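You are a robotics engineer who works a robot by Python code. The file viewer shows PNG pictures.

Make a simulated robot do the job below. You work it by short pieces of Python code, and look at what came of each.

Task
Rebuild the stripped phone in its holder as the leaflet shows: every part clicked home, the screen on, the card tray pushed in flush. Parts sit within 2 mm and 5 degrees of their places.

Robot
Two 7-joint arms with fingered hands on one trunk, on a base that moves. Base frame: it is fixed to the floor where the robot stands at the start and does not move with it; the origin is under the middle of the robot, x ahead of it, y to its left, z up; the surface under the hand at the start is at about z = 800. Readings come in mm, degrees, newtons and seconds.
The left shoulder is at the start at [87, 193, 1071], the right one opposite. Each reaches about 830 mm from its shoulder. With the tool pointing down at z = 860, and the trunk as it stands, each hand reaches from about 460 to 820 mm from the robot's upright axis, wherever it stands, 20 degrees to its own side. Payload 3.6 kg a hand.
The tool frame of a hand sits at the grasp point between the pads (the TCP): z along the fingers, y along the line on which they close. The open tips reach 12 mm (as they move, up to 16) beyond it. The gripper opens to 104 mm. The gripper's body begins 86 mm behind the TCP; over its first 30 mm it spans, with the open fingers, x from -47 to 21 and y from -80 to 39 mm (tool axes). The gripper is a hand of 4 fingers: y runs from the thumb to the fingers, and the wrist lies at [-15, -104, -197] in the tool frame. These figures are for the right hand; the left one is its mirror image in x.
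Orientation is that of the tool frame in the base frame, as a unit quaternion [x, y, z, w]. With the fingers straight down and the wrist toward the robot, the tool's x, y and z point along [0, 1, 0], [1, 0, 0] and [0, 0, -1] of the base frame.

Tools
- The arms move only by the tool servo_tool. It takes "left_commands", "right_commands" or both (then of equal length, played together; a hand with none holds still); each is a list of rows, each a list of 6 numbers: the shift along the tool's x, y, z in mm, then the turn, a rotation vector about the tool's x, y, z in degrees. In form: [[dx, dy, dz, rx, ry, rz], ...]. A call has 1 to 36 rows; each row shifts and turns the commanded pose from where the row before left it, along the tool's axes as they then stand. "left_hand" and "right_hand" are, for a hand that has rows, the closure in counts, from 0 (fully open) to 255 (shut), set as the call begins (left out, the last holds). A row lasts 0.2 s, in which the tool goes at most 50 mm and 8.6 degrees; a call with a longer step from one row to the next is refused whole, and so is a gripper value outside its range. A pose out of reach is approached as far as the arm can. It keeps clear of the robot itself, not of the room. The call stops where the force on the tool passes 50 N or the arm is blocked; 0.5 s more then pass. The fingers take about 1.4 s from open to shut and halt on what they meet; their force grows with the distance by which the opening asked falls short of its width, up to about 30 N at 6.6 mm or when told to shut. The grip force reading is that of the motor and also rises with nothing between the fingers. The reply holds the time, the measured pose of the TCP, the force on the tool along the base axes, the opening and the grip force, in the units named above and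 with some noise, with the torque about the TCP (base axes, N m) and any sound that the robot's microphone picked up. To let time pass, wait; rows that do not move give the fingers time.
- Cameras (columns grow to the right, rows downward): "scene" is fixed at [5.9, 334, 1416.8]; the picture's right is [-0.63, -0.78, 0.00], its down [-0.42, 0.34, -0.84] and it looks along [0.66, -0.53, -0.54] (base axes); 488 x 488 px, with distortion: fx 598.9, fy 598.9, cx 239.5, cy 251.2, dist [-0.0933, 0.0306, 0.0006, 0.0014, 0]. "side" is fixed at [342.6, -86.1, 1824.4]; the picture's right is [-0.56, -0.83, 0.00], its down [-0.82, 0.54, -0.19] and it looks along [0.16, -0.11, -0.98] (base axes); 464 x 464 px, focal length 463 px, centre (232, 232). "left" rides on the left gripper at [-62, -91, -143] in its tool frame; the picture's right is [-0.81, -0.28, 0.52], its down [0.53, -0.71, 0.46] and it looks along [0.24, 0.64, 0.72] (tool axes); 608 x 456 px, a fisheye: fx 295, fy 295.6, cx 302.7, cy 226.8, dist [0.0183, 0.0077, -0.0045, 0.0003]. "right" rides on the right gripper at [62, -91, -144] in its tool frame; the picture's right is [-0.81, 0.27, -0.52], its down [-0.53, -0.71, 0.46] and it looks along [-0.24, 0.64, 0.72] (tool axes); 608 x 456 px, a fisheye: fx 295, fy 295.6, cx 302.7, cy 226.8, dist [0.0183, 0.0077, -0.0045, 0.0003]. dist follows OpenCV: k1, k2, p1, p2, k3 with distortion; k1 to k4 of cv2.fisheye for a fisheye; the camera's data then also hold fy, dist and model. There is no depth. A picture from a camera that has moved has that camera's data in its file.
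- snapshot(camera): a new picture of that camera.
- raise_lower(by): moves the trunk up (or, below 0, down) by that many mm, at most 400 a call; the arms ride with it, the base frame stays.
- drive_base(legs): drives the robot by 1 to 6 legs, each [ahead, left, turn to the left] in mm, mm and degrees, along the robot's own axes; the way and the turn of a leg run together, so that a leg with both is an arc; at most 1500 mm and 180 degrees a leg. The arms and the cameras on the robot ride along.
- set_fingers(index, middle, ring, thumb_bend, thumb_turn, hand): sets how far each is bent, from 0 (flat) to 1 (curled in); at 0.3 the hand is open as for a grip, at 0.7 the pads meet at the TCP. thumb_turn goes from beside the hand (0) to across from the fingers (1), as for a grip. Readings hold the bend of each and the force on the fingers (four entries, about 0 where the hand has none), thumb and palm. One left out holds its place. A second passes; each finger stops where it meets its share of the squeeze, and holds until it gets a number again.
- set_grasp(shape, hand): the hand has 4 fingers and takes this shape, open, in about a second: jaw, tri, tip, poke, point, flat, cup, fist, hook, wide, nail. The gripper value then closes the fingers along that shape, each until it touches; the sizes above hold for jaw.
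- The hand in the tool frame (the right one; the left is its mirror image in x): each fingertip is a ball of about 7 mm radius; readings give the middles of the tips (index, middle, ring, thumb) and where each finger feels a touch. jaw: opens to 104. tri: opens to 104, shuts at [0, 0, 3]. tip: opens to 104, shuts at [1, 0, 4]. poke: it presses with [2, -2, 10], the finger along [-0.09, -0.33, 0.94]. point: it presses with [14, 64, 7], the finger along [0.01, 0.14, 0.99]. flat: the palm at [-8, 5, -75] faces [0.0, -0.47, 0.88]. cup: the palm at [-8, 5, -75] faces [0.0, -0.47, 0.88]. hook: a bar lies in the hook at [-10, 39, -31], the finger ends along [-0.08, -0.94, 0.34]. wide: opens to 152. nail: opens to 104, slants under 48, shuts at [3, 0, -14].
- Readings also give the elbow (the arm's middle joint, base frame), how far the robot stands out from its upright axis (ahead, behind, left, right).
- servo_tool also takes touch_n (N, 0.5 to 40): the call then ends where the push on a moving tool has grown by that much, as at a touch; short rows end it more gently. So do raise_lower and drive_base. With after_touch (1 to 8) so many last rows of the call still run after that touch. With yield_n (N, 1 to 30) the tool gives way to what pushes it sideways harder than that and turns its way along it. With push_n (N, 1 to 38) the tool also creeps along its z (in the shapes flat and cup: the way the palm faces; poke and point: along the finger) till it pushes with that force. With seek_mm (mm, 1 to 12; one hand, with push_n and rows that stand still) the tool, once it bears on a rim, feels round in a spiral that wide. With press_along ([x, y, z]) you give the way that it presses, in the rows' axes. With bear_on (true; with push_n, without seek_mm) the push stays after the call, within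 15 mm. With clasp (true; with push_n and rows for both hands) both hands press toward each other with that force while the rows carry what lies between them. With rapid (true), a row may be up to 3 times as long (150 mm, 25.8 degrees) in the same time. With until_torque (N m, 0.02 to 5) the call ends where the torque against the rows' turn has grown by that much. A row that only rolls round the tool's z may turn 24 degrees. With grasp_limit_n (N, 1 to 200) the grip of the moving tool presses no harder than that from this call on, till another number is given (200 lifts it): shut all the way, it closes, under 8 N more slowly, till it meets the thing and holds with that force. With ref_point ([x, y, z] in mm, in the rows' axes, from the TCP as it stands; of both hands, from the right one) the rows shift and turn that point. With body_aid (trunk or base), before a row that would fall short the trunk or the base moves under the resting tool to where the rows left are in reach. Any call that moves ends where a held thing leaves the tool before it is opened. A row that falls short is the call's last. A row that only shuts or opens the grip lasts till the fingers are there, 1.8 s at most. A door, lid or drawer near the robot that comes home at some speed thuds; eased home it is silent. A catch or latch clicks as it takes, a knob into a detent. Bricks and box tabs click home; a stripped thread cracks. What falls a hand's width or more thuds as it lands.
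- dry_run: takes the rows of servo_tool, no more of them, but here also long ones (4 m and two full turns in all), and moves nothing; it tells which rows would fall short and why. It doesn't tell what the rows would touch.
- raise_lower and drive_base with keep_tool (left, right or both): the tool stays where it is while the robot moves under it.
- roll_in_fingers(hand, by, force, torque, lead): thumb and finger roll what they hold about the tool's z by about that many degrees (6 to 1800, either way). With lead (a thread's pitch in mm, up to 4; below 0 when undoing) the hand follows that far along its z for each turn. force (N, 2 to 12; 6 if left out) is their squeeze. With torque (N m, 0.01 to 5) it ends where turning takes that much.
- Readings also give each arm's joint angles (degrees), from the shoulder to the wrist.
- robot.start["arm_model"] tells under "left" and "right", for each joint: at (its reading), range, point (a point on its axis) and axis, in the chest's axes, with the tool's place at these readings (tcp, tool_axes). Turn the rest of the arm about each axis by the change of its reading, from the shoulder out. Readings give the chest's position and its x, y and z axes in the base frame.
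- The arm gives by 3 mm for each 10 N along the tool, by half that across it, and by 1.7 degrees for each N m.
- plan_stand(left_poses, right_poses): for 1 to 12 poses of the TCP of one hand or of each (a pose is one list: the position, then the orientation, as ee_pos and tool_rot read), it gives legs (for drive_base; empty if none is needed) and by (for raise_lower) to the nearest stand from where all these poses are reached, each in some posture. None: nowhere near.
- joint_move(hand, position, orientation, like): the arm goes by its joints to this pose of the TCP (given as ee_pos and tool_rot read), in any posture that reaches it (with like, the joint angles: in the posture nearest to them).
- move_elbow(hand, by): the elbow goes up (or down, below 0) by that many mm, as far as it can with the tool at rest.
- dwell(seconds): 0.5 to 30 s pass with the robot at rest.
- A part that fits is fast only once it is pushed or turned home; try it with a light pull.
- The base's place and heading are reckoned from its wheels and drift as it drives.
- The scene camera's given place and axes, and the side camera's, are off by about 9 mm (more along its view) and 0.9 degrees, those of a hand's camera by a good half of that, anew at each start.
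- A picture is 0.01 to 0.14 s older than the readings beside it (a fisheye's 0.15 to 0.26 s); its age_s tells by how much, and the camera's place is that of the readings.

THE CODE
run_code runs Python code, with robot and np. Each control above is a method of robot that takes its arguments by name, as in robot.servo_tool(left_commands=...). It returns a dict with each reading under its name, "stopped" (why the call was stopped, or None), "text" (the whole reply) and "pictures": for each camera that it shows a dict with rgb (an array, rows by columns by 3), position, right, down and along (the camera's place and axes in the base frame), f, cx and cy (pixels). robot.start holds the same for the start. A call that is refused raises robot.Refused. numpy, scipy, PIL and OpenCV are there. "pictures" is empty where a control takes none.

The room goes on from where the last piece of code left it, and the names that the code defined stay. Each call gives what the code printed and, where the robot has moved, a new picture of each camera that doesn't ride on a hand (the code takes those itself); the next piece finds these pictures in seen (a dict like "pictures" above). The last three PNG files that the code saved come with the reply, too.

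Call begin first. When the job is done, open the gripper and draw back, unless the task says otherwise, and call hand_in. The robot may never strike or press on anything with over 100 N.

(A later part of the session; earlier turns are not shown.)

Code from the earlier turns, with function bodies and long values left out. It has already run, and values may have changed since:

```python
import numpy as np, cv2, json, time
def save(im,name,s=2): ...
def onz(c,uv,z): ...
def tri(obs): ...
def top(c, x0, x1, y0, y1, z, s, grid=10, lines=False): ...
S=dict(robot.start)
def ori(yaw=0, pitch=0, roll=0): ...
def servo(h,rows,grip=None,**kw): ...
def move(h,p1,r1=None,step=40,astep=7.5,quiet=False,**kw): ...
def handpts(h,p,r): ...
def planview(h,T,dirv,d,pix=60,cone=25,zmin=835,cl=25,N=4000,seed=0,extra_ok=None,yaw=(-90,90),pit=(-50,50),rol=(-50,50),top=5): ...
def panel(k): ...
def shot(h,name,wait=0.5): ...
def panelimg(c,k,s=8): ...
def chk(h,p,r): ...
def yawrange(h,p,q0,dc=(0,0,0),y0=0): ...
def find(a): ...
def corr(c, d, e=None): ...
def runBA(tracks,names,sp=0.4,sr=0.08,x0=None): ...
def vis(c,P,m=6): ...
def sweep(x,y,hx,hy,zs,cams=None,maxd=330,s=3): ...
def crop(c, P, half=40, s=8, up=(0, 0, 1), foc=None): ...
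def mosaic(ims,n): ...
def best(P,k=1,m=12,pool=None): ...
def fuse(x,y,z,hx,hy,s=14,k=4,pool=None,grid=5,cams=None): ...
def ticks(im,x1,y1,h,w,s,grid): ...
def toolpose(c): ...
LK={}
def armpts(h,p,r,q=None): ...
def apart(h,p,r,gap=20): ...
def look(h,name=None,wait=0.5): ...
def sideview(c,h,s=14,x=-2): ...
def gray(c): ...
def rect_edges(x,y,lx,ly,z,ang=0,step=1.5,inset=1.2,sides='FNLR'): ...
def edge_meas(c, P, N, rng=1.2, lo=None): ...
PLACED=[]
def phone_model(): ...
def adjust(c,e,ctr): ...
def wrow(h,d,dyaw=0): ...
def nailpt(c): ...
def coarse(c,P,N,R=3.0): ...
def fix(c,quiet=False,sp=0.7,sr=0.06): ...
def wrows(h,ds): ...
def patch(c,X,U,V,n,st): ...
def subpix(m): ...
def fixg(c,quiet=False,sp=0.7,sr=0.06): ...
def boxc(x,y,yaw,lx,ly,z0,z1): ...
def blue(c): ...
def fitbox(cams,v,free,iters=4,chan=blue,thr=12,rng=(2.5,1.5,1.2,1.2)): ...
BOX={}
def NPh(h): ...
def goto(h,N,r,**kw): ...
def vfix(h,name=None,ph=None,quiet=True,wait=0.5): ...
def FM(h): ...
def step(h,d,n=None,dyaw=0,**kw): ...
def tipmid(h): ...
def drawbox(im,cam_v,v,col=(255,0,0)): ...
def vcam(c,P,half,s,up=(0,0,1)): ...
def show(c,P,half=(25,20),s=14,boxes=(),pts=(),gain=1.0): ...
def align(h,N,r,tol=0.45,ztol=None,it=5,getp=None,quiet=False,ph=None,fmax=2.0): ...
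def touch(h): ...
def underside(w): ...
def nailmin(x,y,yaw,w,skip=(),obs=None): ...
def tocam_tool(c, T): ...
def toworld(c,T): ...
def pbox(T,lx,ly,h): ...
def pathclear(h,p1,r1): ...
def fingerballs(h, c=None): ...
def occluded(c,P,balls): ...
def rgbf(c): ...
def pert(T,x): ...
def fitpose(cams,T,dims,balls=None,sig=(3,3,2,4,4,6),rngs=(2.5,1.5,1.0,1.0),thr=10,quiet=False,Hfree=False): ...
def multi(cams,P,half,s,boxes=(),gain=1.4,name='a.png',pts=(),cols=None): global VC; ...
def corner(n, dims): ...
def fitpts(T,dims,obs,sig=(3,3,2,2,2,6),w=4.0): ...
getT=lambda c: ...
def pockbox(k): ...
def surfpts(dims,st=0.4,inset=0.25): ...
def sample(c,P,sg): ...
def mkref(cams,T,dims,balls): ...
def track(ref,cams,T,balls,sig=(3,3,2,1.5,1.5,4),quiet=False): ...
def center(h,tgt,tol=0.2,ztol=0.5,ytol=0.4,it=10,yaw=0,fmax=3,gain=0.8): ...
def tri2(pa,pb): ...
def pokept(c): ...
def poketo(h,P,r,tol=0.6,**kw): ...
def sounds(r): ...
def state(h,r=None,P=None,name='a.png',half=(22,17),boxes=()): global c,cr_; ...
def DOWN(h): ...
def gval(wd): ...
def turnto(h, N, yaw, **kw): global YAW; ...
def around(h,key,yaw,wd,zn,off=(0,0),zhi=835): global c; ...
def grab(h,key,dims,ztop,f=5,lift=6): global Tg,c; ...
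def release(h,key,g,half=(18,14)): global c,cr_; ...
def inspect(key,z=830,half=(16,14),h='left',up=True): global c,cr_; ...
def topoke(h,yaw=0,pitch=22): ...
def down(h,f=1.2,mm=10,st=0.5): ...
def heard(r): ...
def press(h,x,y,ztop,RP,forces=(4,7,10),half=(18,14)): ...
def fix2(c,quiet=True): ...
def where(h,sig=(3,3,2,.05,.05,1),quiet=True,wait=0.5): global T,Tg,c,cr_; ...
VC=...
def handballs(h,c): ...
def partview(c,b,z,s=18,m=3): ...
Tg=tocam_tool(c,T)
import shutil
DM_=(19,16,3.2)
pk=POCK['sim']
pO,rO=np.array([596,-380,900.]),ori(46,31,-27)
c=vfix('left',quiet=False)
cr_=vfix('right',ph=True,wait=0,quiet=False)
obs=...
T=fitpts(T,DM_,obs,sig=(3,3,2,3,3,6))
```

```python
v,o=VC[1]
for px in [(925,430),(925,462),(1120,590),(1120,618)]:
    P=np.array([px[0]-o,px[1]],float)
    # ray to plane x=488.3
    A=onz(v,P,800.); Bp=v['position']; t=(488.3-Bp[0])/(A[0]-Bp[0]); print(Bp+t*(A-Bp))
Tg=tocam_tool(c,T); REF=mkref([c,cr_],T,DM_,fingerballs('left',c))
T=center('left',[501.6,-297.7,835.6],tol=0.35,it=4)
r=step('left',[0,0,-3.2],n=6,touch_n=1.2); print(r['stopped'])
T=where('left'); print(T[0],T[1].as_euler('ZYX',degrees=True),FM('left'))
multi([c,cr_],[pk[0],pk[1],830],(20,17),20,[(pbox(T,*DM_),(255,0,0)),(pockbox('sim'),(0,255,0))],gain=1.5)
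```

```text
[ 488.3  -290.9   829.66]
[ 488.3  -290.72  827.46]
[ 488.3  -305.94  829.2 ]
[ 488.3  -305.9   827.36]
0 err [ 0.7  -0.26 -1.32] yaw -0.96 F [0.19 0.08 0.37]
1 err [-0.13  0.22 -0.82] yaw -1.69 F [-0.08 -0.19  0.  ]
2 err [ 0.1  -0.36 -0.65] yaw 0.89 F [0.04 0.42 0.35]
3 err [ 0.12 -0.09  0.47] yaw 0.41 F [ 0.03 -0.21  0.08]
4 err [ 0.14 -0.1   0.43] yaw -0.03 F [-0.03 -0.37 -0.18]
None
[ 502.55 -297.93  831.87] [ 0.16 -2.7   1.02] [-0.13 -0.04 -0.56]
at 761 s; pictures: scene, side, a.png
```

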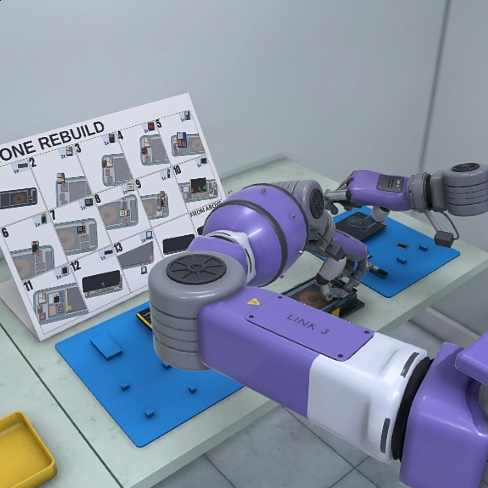

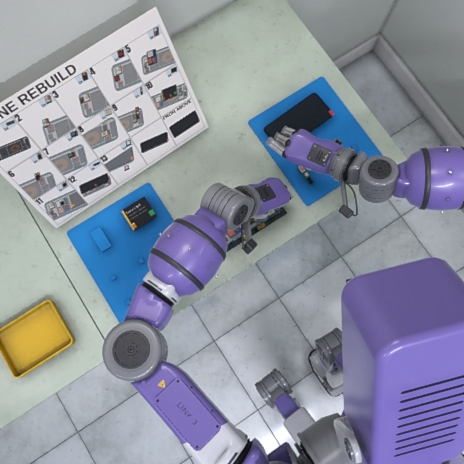

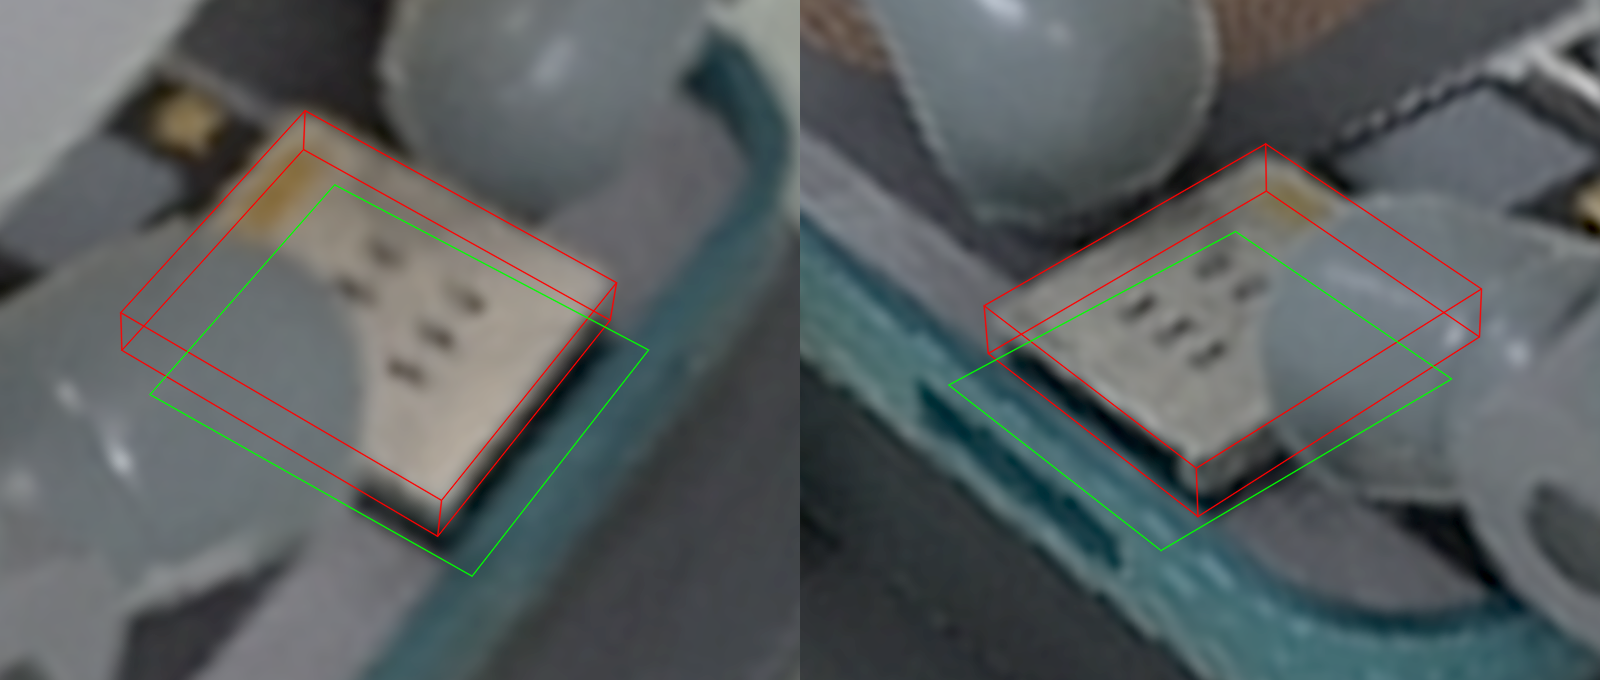

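```python
T=center('left',[500.65,-297.7,830.9],tol=0.2,ztol=0.5,it=8,fmax=2,gain=0.7)
print(nailpt(c),S['left_finger forces'],touch('left'))
multi([c,cr_],[pk[0],pk[1],830],(20,17),20,[(pbox(T,*DM_),(255,0,0)),(pockbox('sim'),(0,255,0))],gain=1.5)
```

```text
0 err [-1.96  0.23 -1.12] yaw -0.17 F [-0.06 -0.39  0.  ]
1 err [-0.91  0.37 -0.03] yaw 1.29 F [-0.39  0.06  0.02]
2 err [-0.49 -0.41 -0.75] yaw -0.81 F [-0.31  0.29 -0.19]
3 err [-0.4  -0.18 -0.24] yaw 1.76 F [ 0.13  0.06 -0.34]
4 err [-0.49  0.52 -0.15] yaw -0.01 F [-0.08 -0.18 -0.09]
5 err [-0.31  0.04 -0.34] yaw 1.31 F [ 0.9  -0.28  0.13]
6 err [-0.25 -0.13 -0.12] yaw -0.36 F [ 2.31 -1.5  -0.18]
[ 499.54 -298.64  829.4 ] [6.3, 0.1, 0.0, 0.0, 4.9, 0.0] ['left_touch: [[0.8, 6.8, -6.8], -, -, [1.6, -8.7, -8.0]]']
at 768 s; pictures: scene, side, a.png
```

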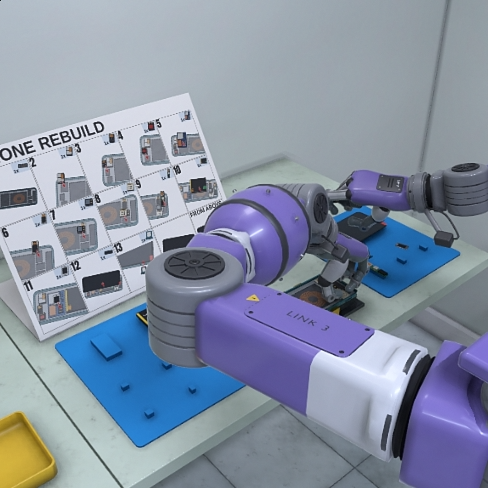

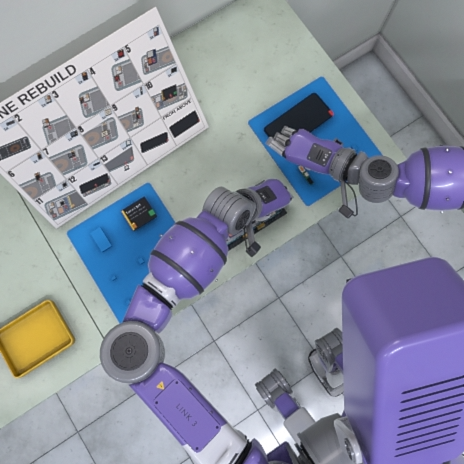

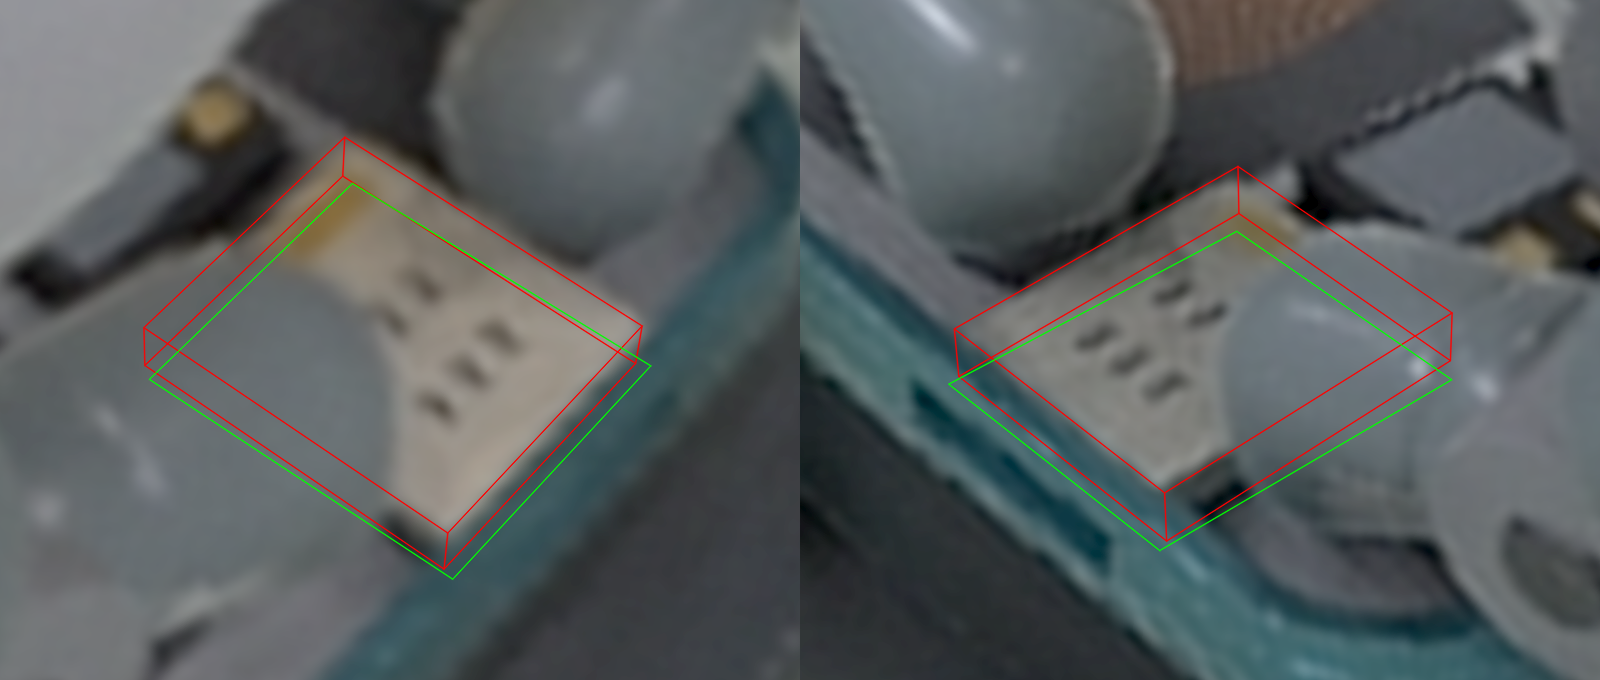

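```python
step('left',[0.5,0,0],n=1); T=where('left'); print(T[0],T[1].as_euler('ZYX',degrees=True),FM('left'))
release('left','sim',gval(15.5),half=(20,17))
shutil.copy('a.png','c.png')
step('left',[0,0,25],n=4)
move('left',[pk[0]+45,pk[1]+110,860],ori(-30),quiet=True)
print(pathclear('left',[pk[0]+55,pk[1]+48,848],ori(0)))
```

```text
[ 500.91 -297.68  830.97] [ 0.3  -2.54  0.92] [ 0.65 -0.3   0.88]
15.5 [0.5, 0.0, 0.1, 0.0, 0.1, 0.0] []
[ 500.27 -297.83  829.08]
(47, (136, 834), 'every row is in reach')
at 774 s; pictures: scene, side, a.png, c.png
```

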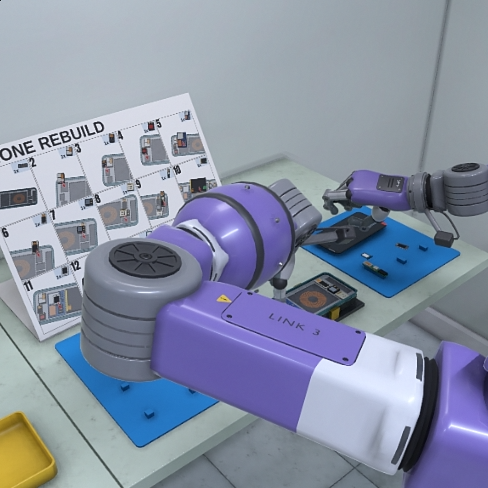

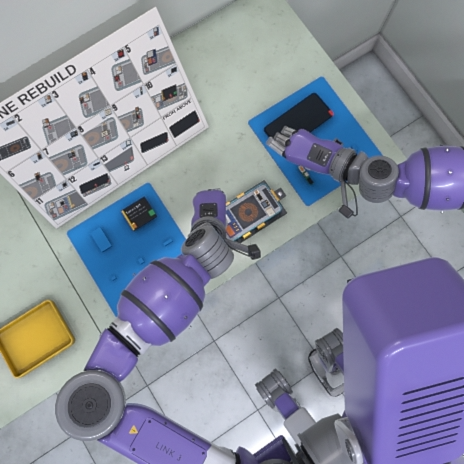

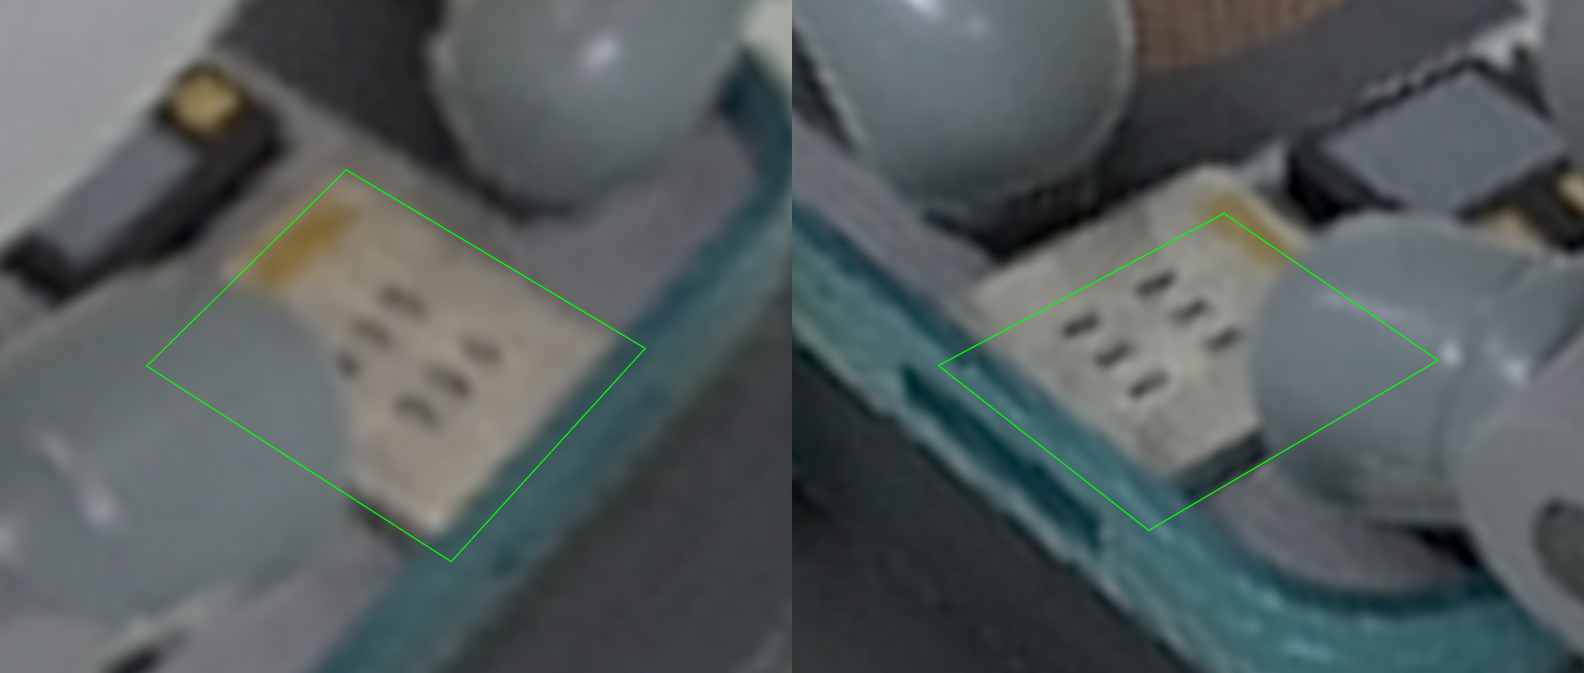

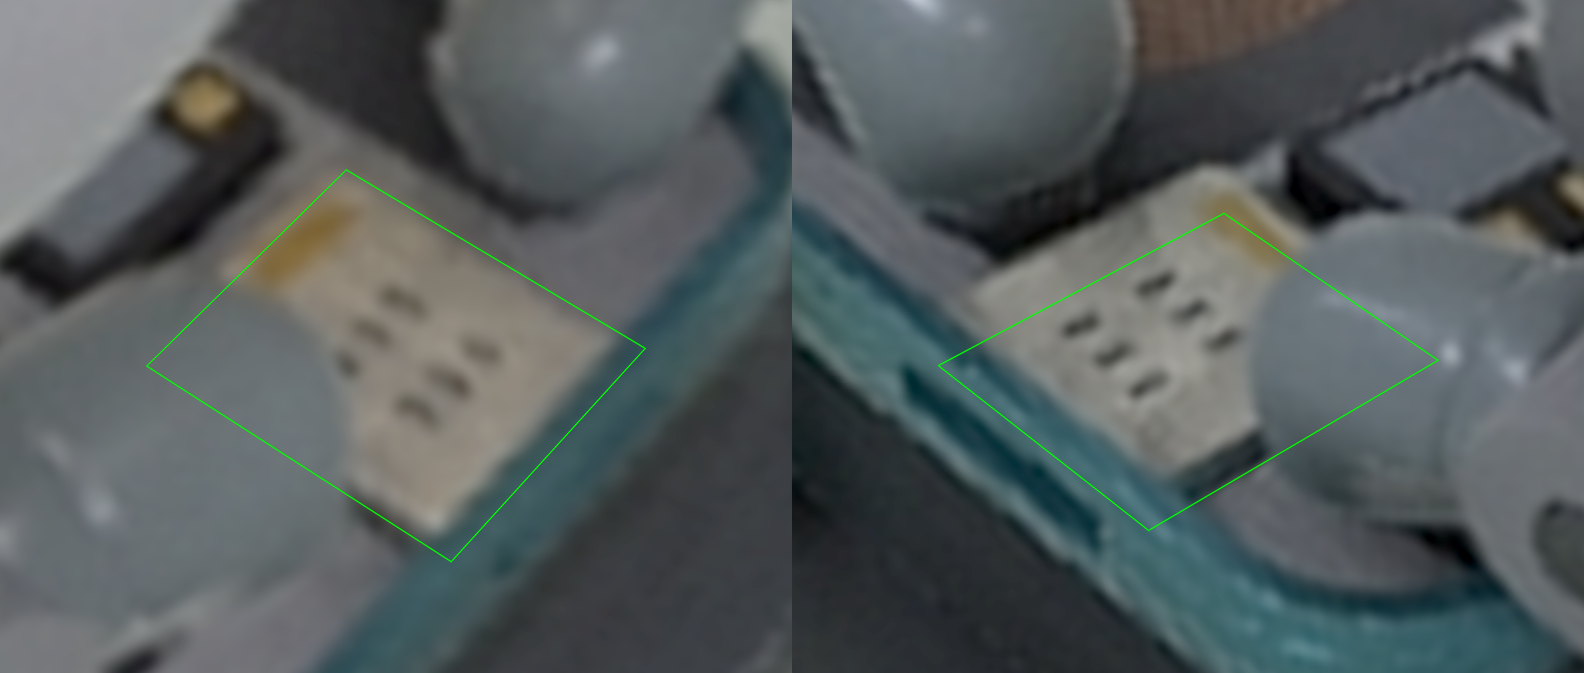

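```python
pO,rO=np.array([640,-380,885.]),ori(54,26,-20)
print(pathclear('right',pO,rO)); move('right',pO,rO,quiet=True)
inspect('sim',z=829.2,half=(16,15),up=False)
def triM(pairs):
    out=[]
    for a,b in pairs:
        out.append(tri([VC[0][0],VC[1][0]],[np.array(a,float),np.array([b[0]-VC[1][1],b[1]],float)]))
    return out
```

```text
(92, (121, 847), 'every row is in reach')
[ 473.42 -312.    992.67]
at 776 s; pictures: scene, side, b.png, a.png
```

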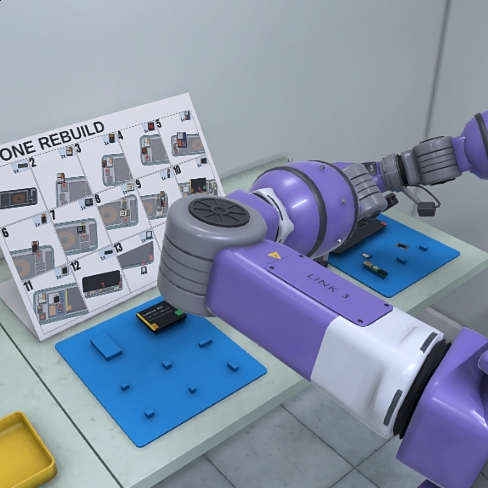

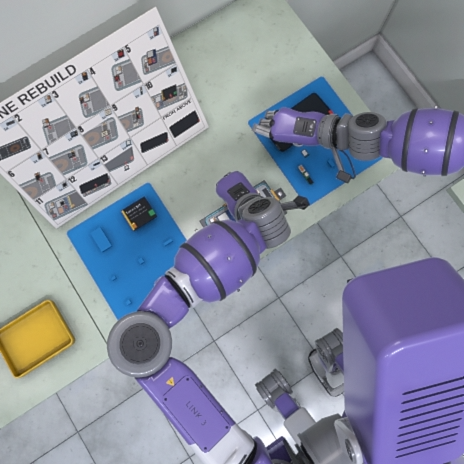

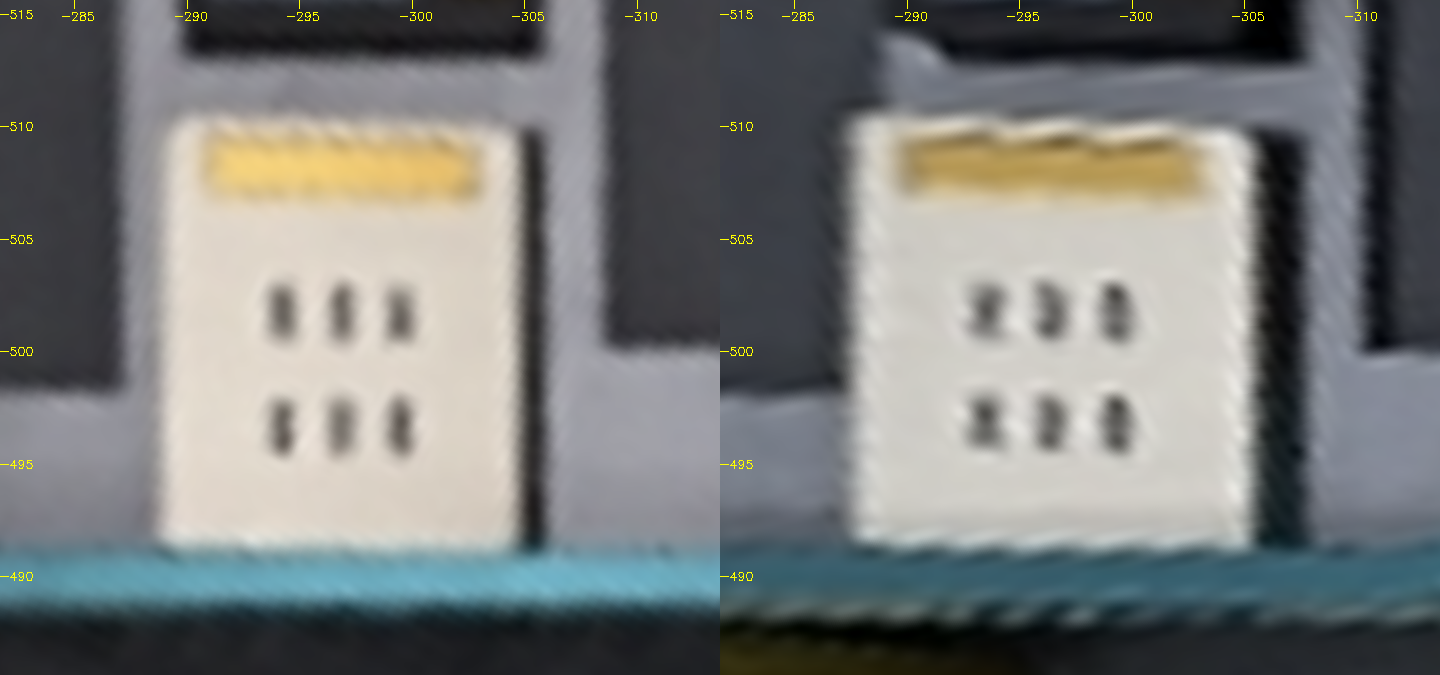

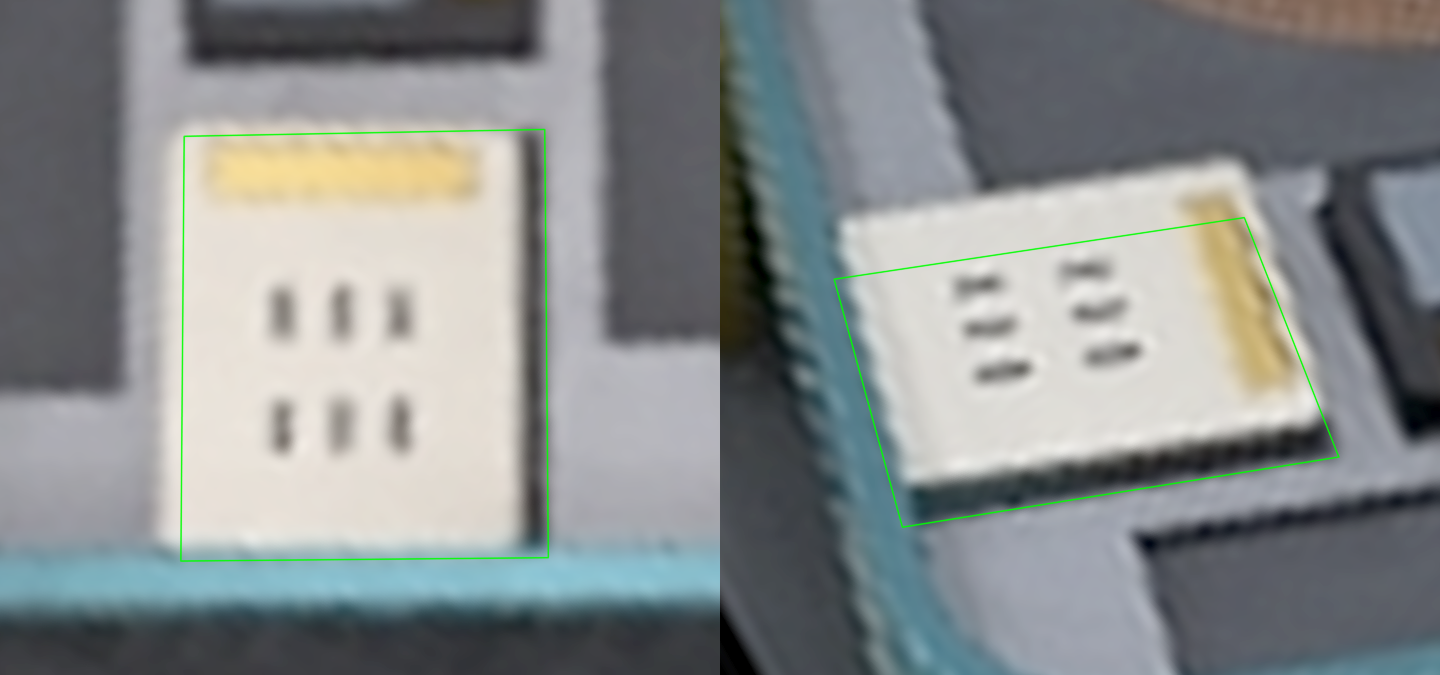

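```python
RP=topoke('left')
poketo('left',[501.2,-280.5,834],RP,tol=0.8)
c=align('left',[501.2,-280.8,828.0],RP,tol=0.7,ztol=0.4,it=4,getp=pokept)
state('left',None,[500.6,-293,829],half=(20,17),boxes=[(pockbox('sim'),(0,255,0))])
```

```text
align left 2 at [ 501.52 -280.66  834.2 ] err [-0.32  0.16 -0.2 ] ypr [-0.17 21.95  0.34] F [-0.26  0.34 -0.2 ]
align left 1 at [ 500.65 -280.57  827.73] err [ 0.55 -0.23  0.27] ypr [ 0.27 21.87  0.02] F [ 0.28  0.   -0.11]
tip [ 500.78 -280.62  827.67] F [ 0.2   0.29 -0.02] [0.1, 0.0, 0.0, 0.0, 0.1, 0.0] []
at 786 s; pictures: scene, side, a.png
```

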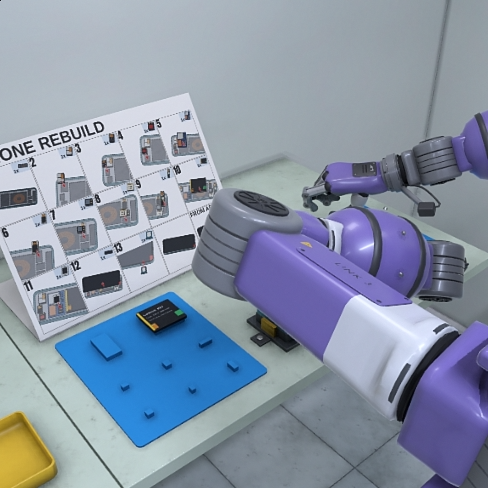

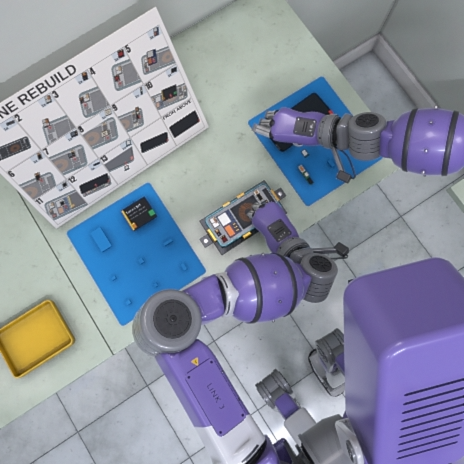

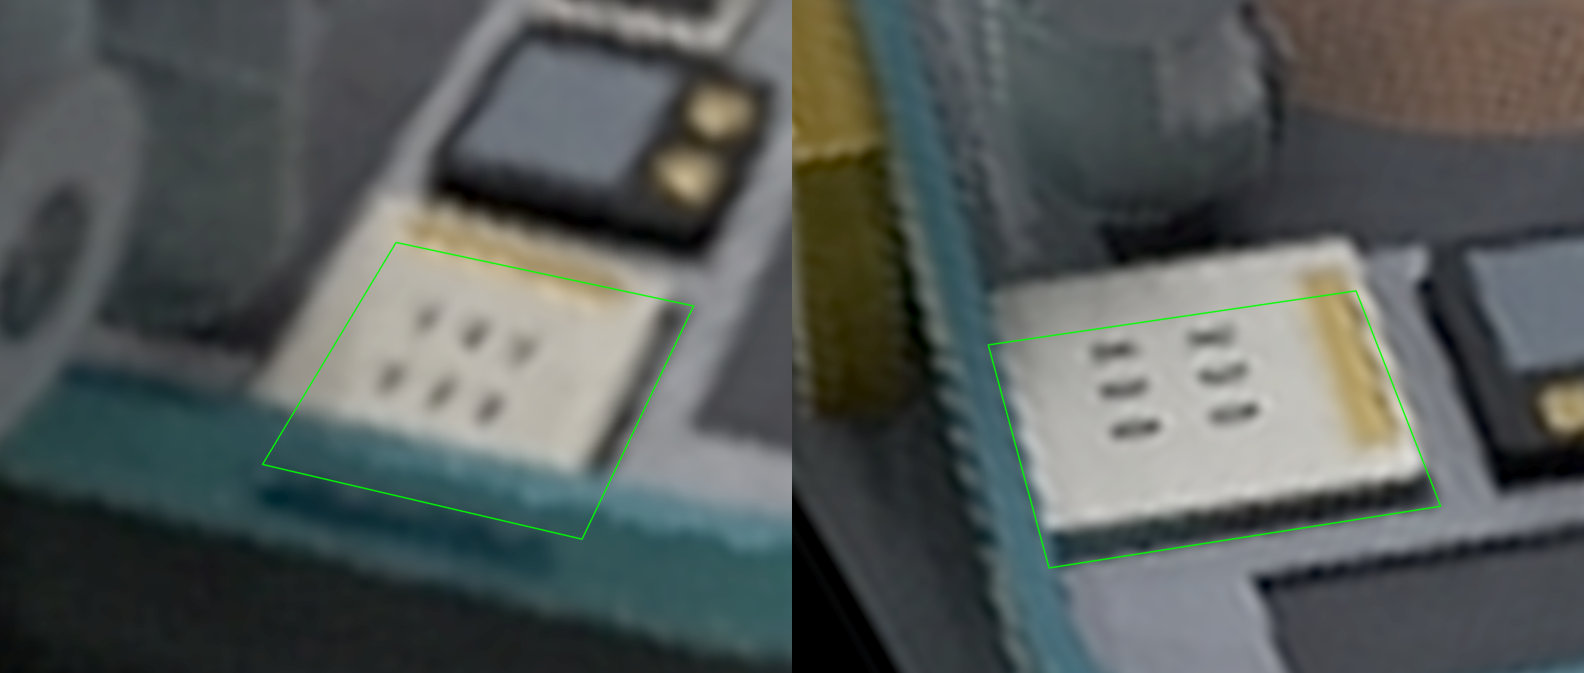

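```python
r=servo('left',wrows('left',[[0,-0.4,0]]*10),touch_n=1.3)
state('left',r,[500.6,-293,829],half=(20,17),boxes=[(pockbox('sim'),(0,255,0))])
```

```text
tip [ 501.43 -283.4   827.24] F [-0.08  0.26 -0.1 ] [0.1, 0.0, 0.0, 0.0, 0.1, 0.0] [] []
at 789 s; pictures: scene, side, a.png
```

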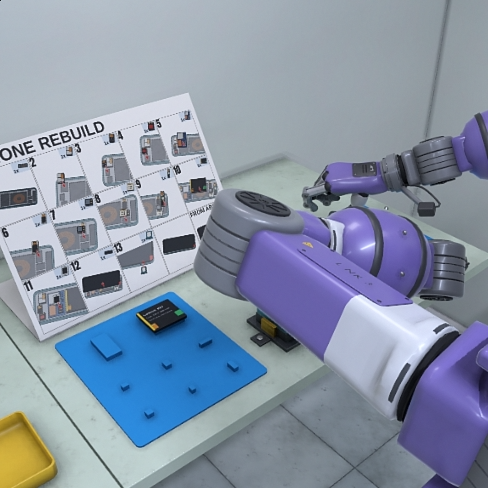

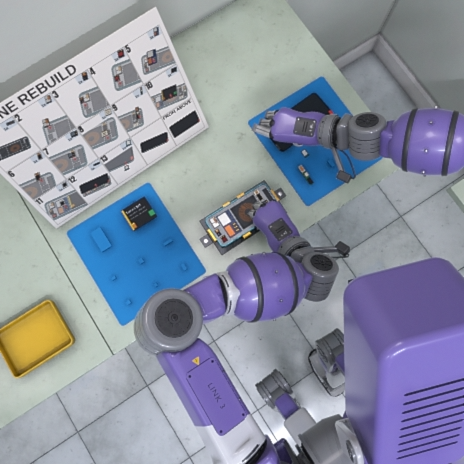

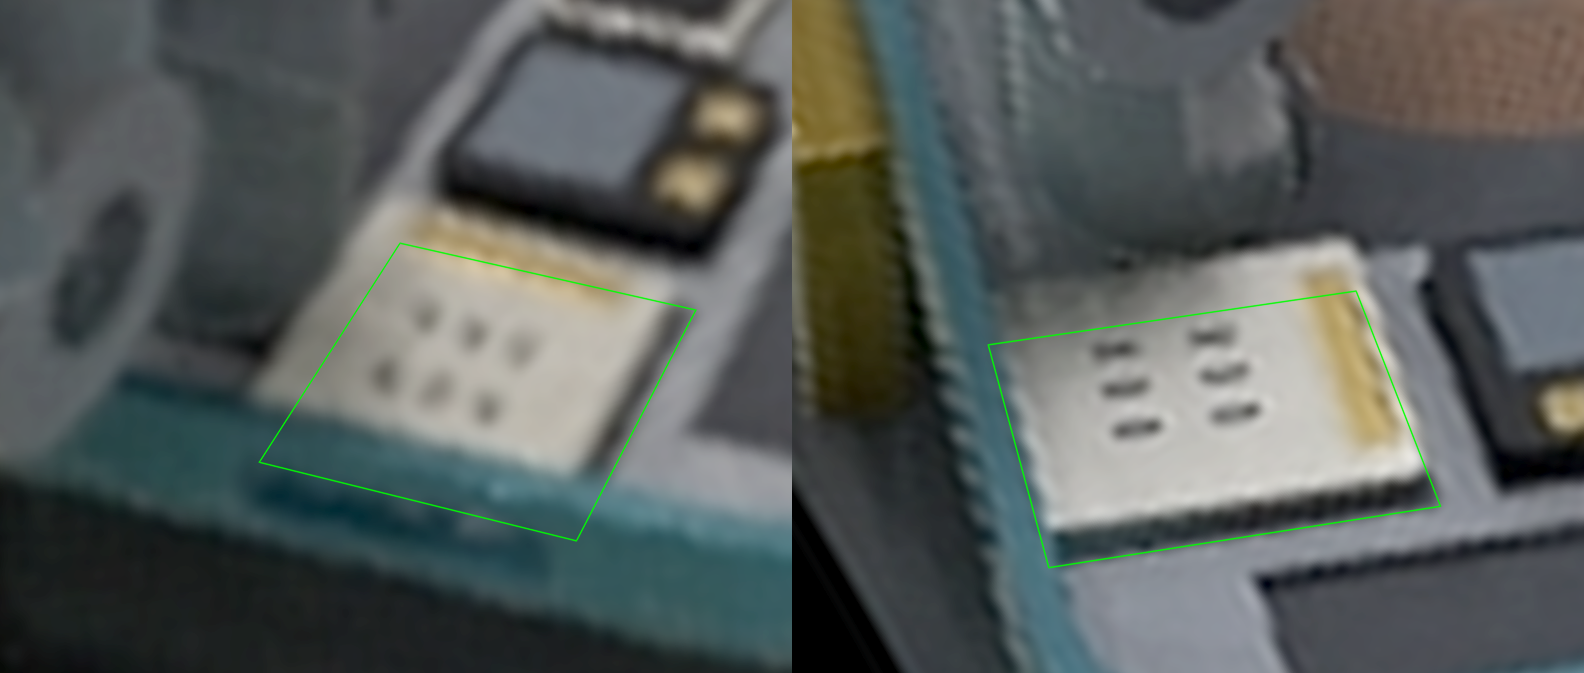

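```python
r=servo('left',wrows('left',[[0,-0.3,0]]*8),touch_n=1.3)
state('left',r,[500.6,-293,829],half=(20,17),boxes=[(pockbox('sim'),(0,255,0))])
```

```text
tip [ 501.49 -286.95  827.2 ] F [-0.25 -0.01 -0.11] [0.0, 0.1, 0.0, 0.1, 0.0, 0.1] [] []
at 792 s; pictures: scene, side, a.png
```

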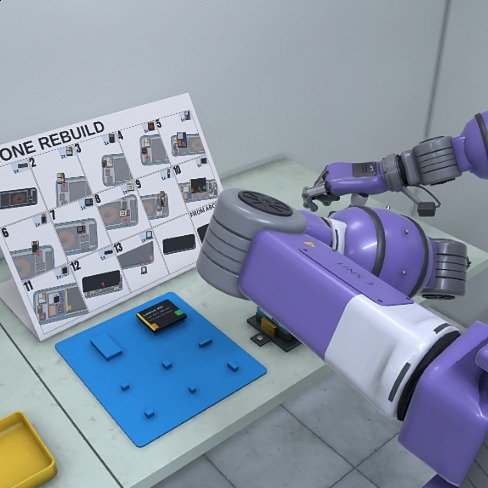

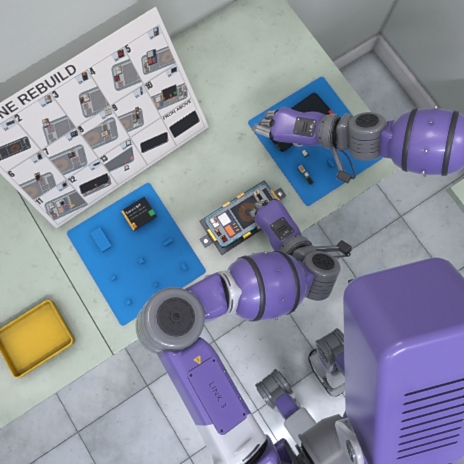

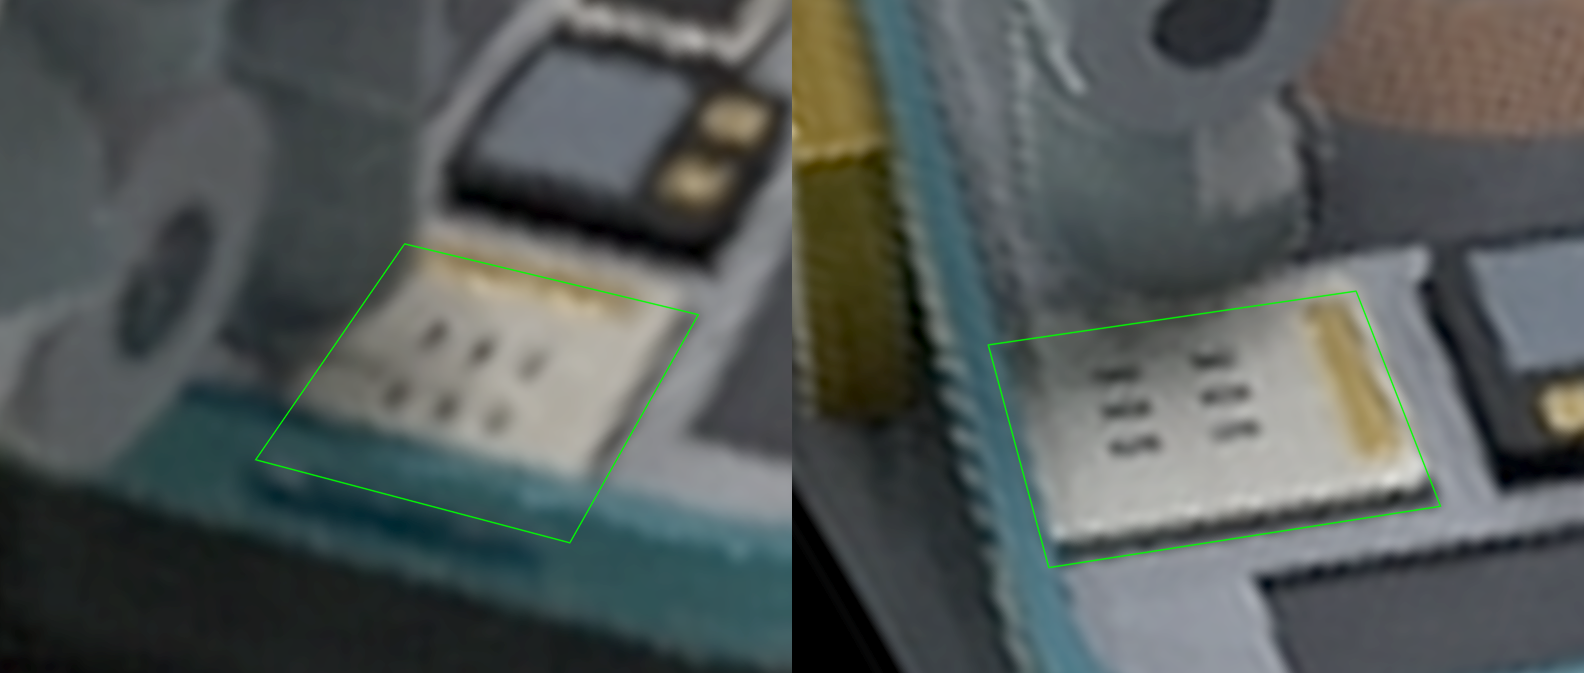

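```python
step('left',[0,1,7])
ok=press('left',501.0,-297.5,828.9,RP,half=(20,17)); print(ok)
```

```text
align left 2 at [ 500.99 -297.41  834.26] err [ 0.01 -0.09 -0.36] ypr [ 0.15 21.75 -0.01] F [-0.24 -0.21  0.06]
tip [ 498.97 -295.87  827.83] F [0.19 0.06 1.04] [0.8, 0.1, 0.0, 0.1, 0.0, 0.0] ['left_touch: [[-1.9, -2.8, 8.5], -, -, -]'] ['heard: snap', "stopped in row 17 (left hand): the force on the tool changed by as much as was asked; the commanded pose now lies on the row's line, as far along as the tool got"]
['heard: snap']
at 800 s; pictures: scene, side, a.png
```

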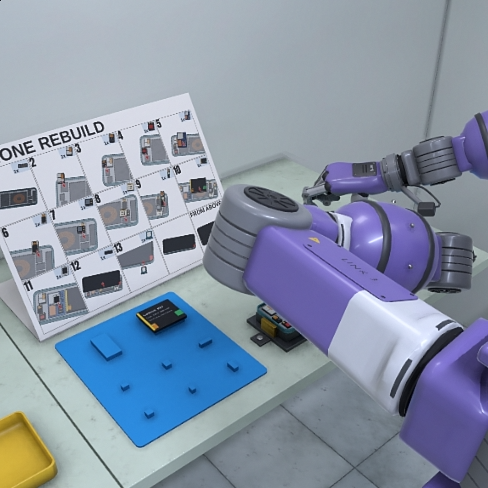

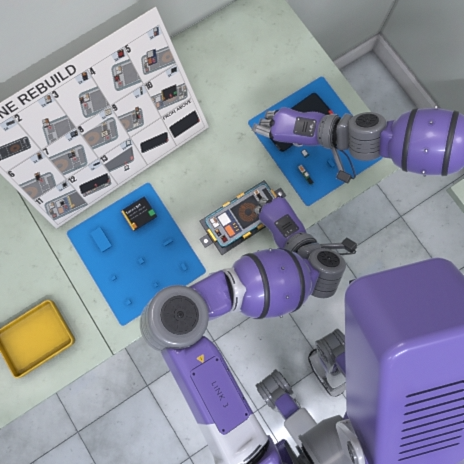

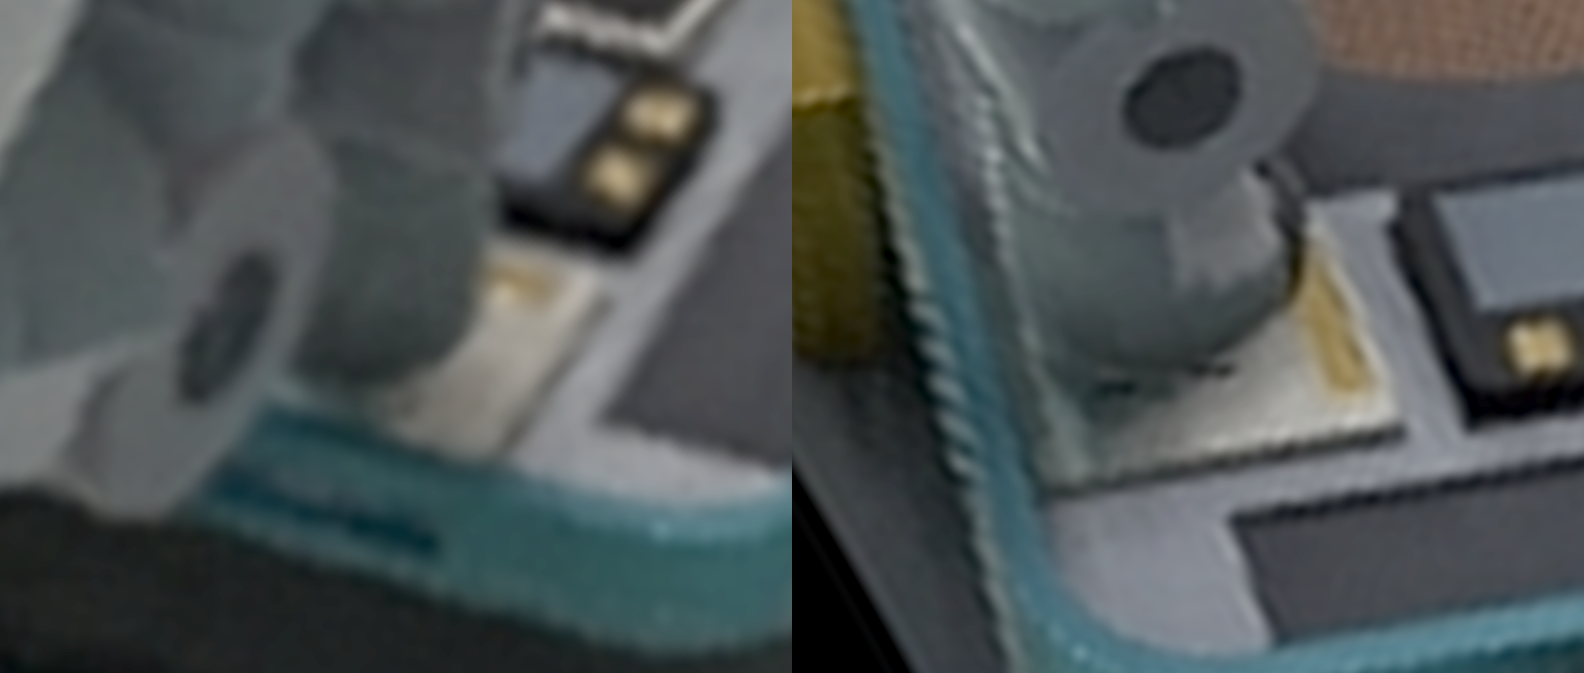

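```python
inspect('sim',z=828.3,half=(16,15))
PLACED.append('sim'); BOX.pop('sim',None)
move('left',[600,-120,880],ori(-20),quiet=True)
print(pathclear('right',[590,-470,865],ori(0)))
move('right',[600,-470,865],ori(0))
c=vfix('right',quiet=False,ph=False); LK['chg_top']=c
save(top(c,495,600,-465,-395,813,12),'c.png',1)
```

```text
[ 473.79 -309.25  990.74]
(154, (122, 848), 'every row is in reach')
right t 805.8 p [ 602.3 -469.8  865.6] ypr [ 0.  -0.   0.2] F [0.6, 0.5, 0.0] w 22.6 g 0.1 stop None ["right joints allow a turn about the tool's z of: [90.0, -110.0]"]
fixg right [-0.14  0.52  0.77 -0.05  0.02 -0.04] n 28 med px 0.22
at 806 s; pictures: scene, side, b.png, a.png, c.png
```

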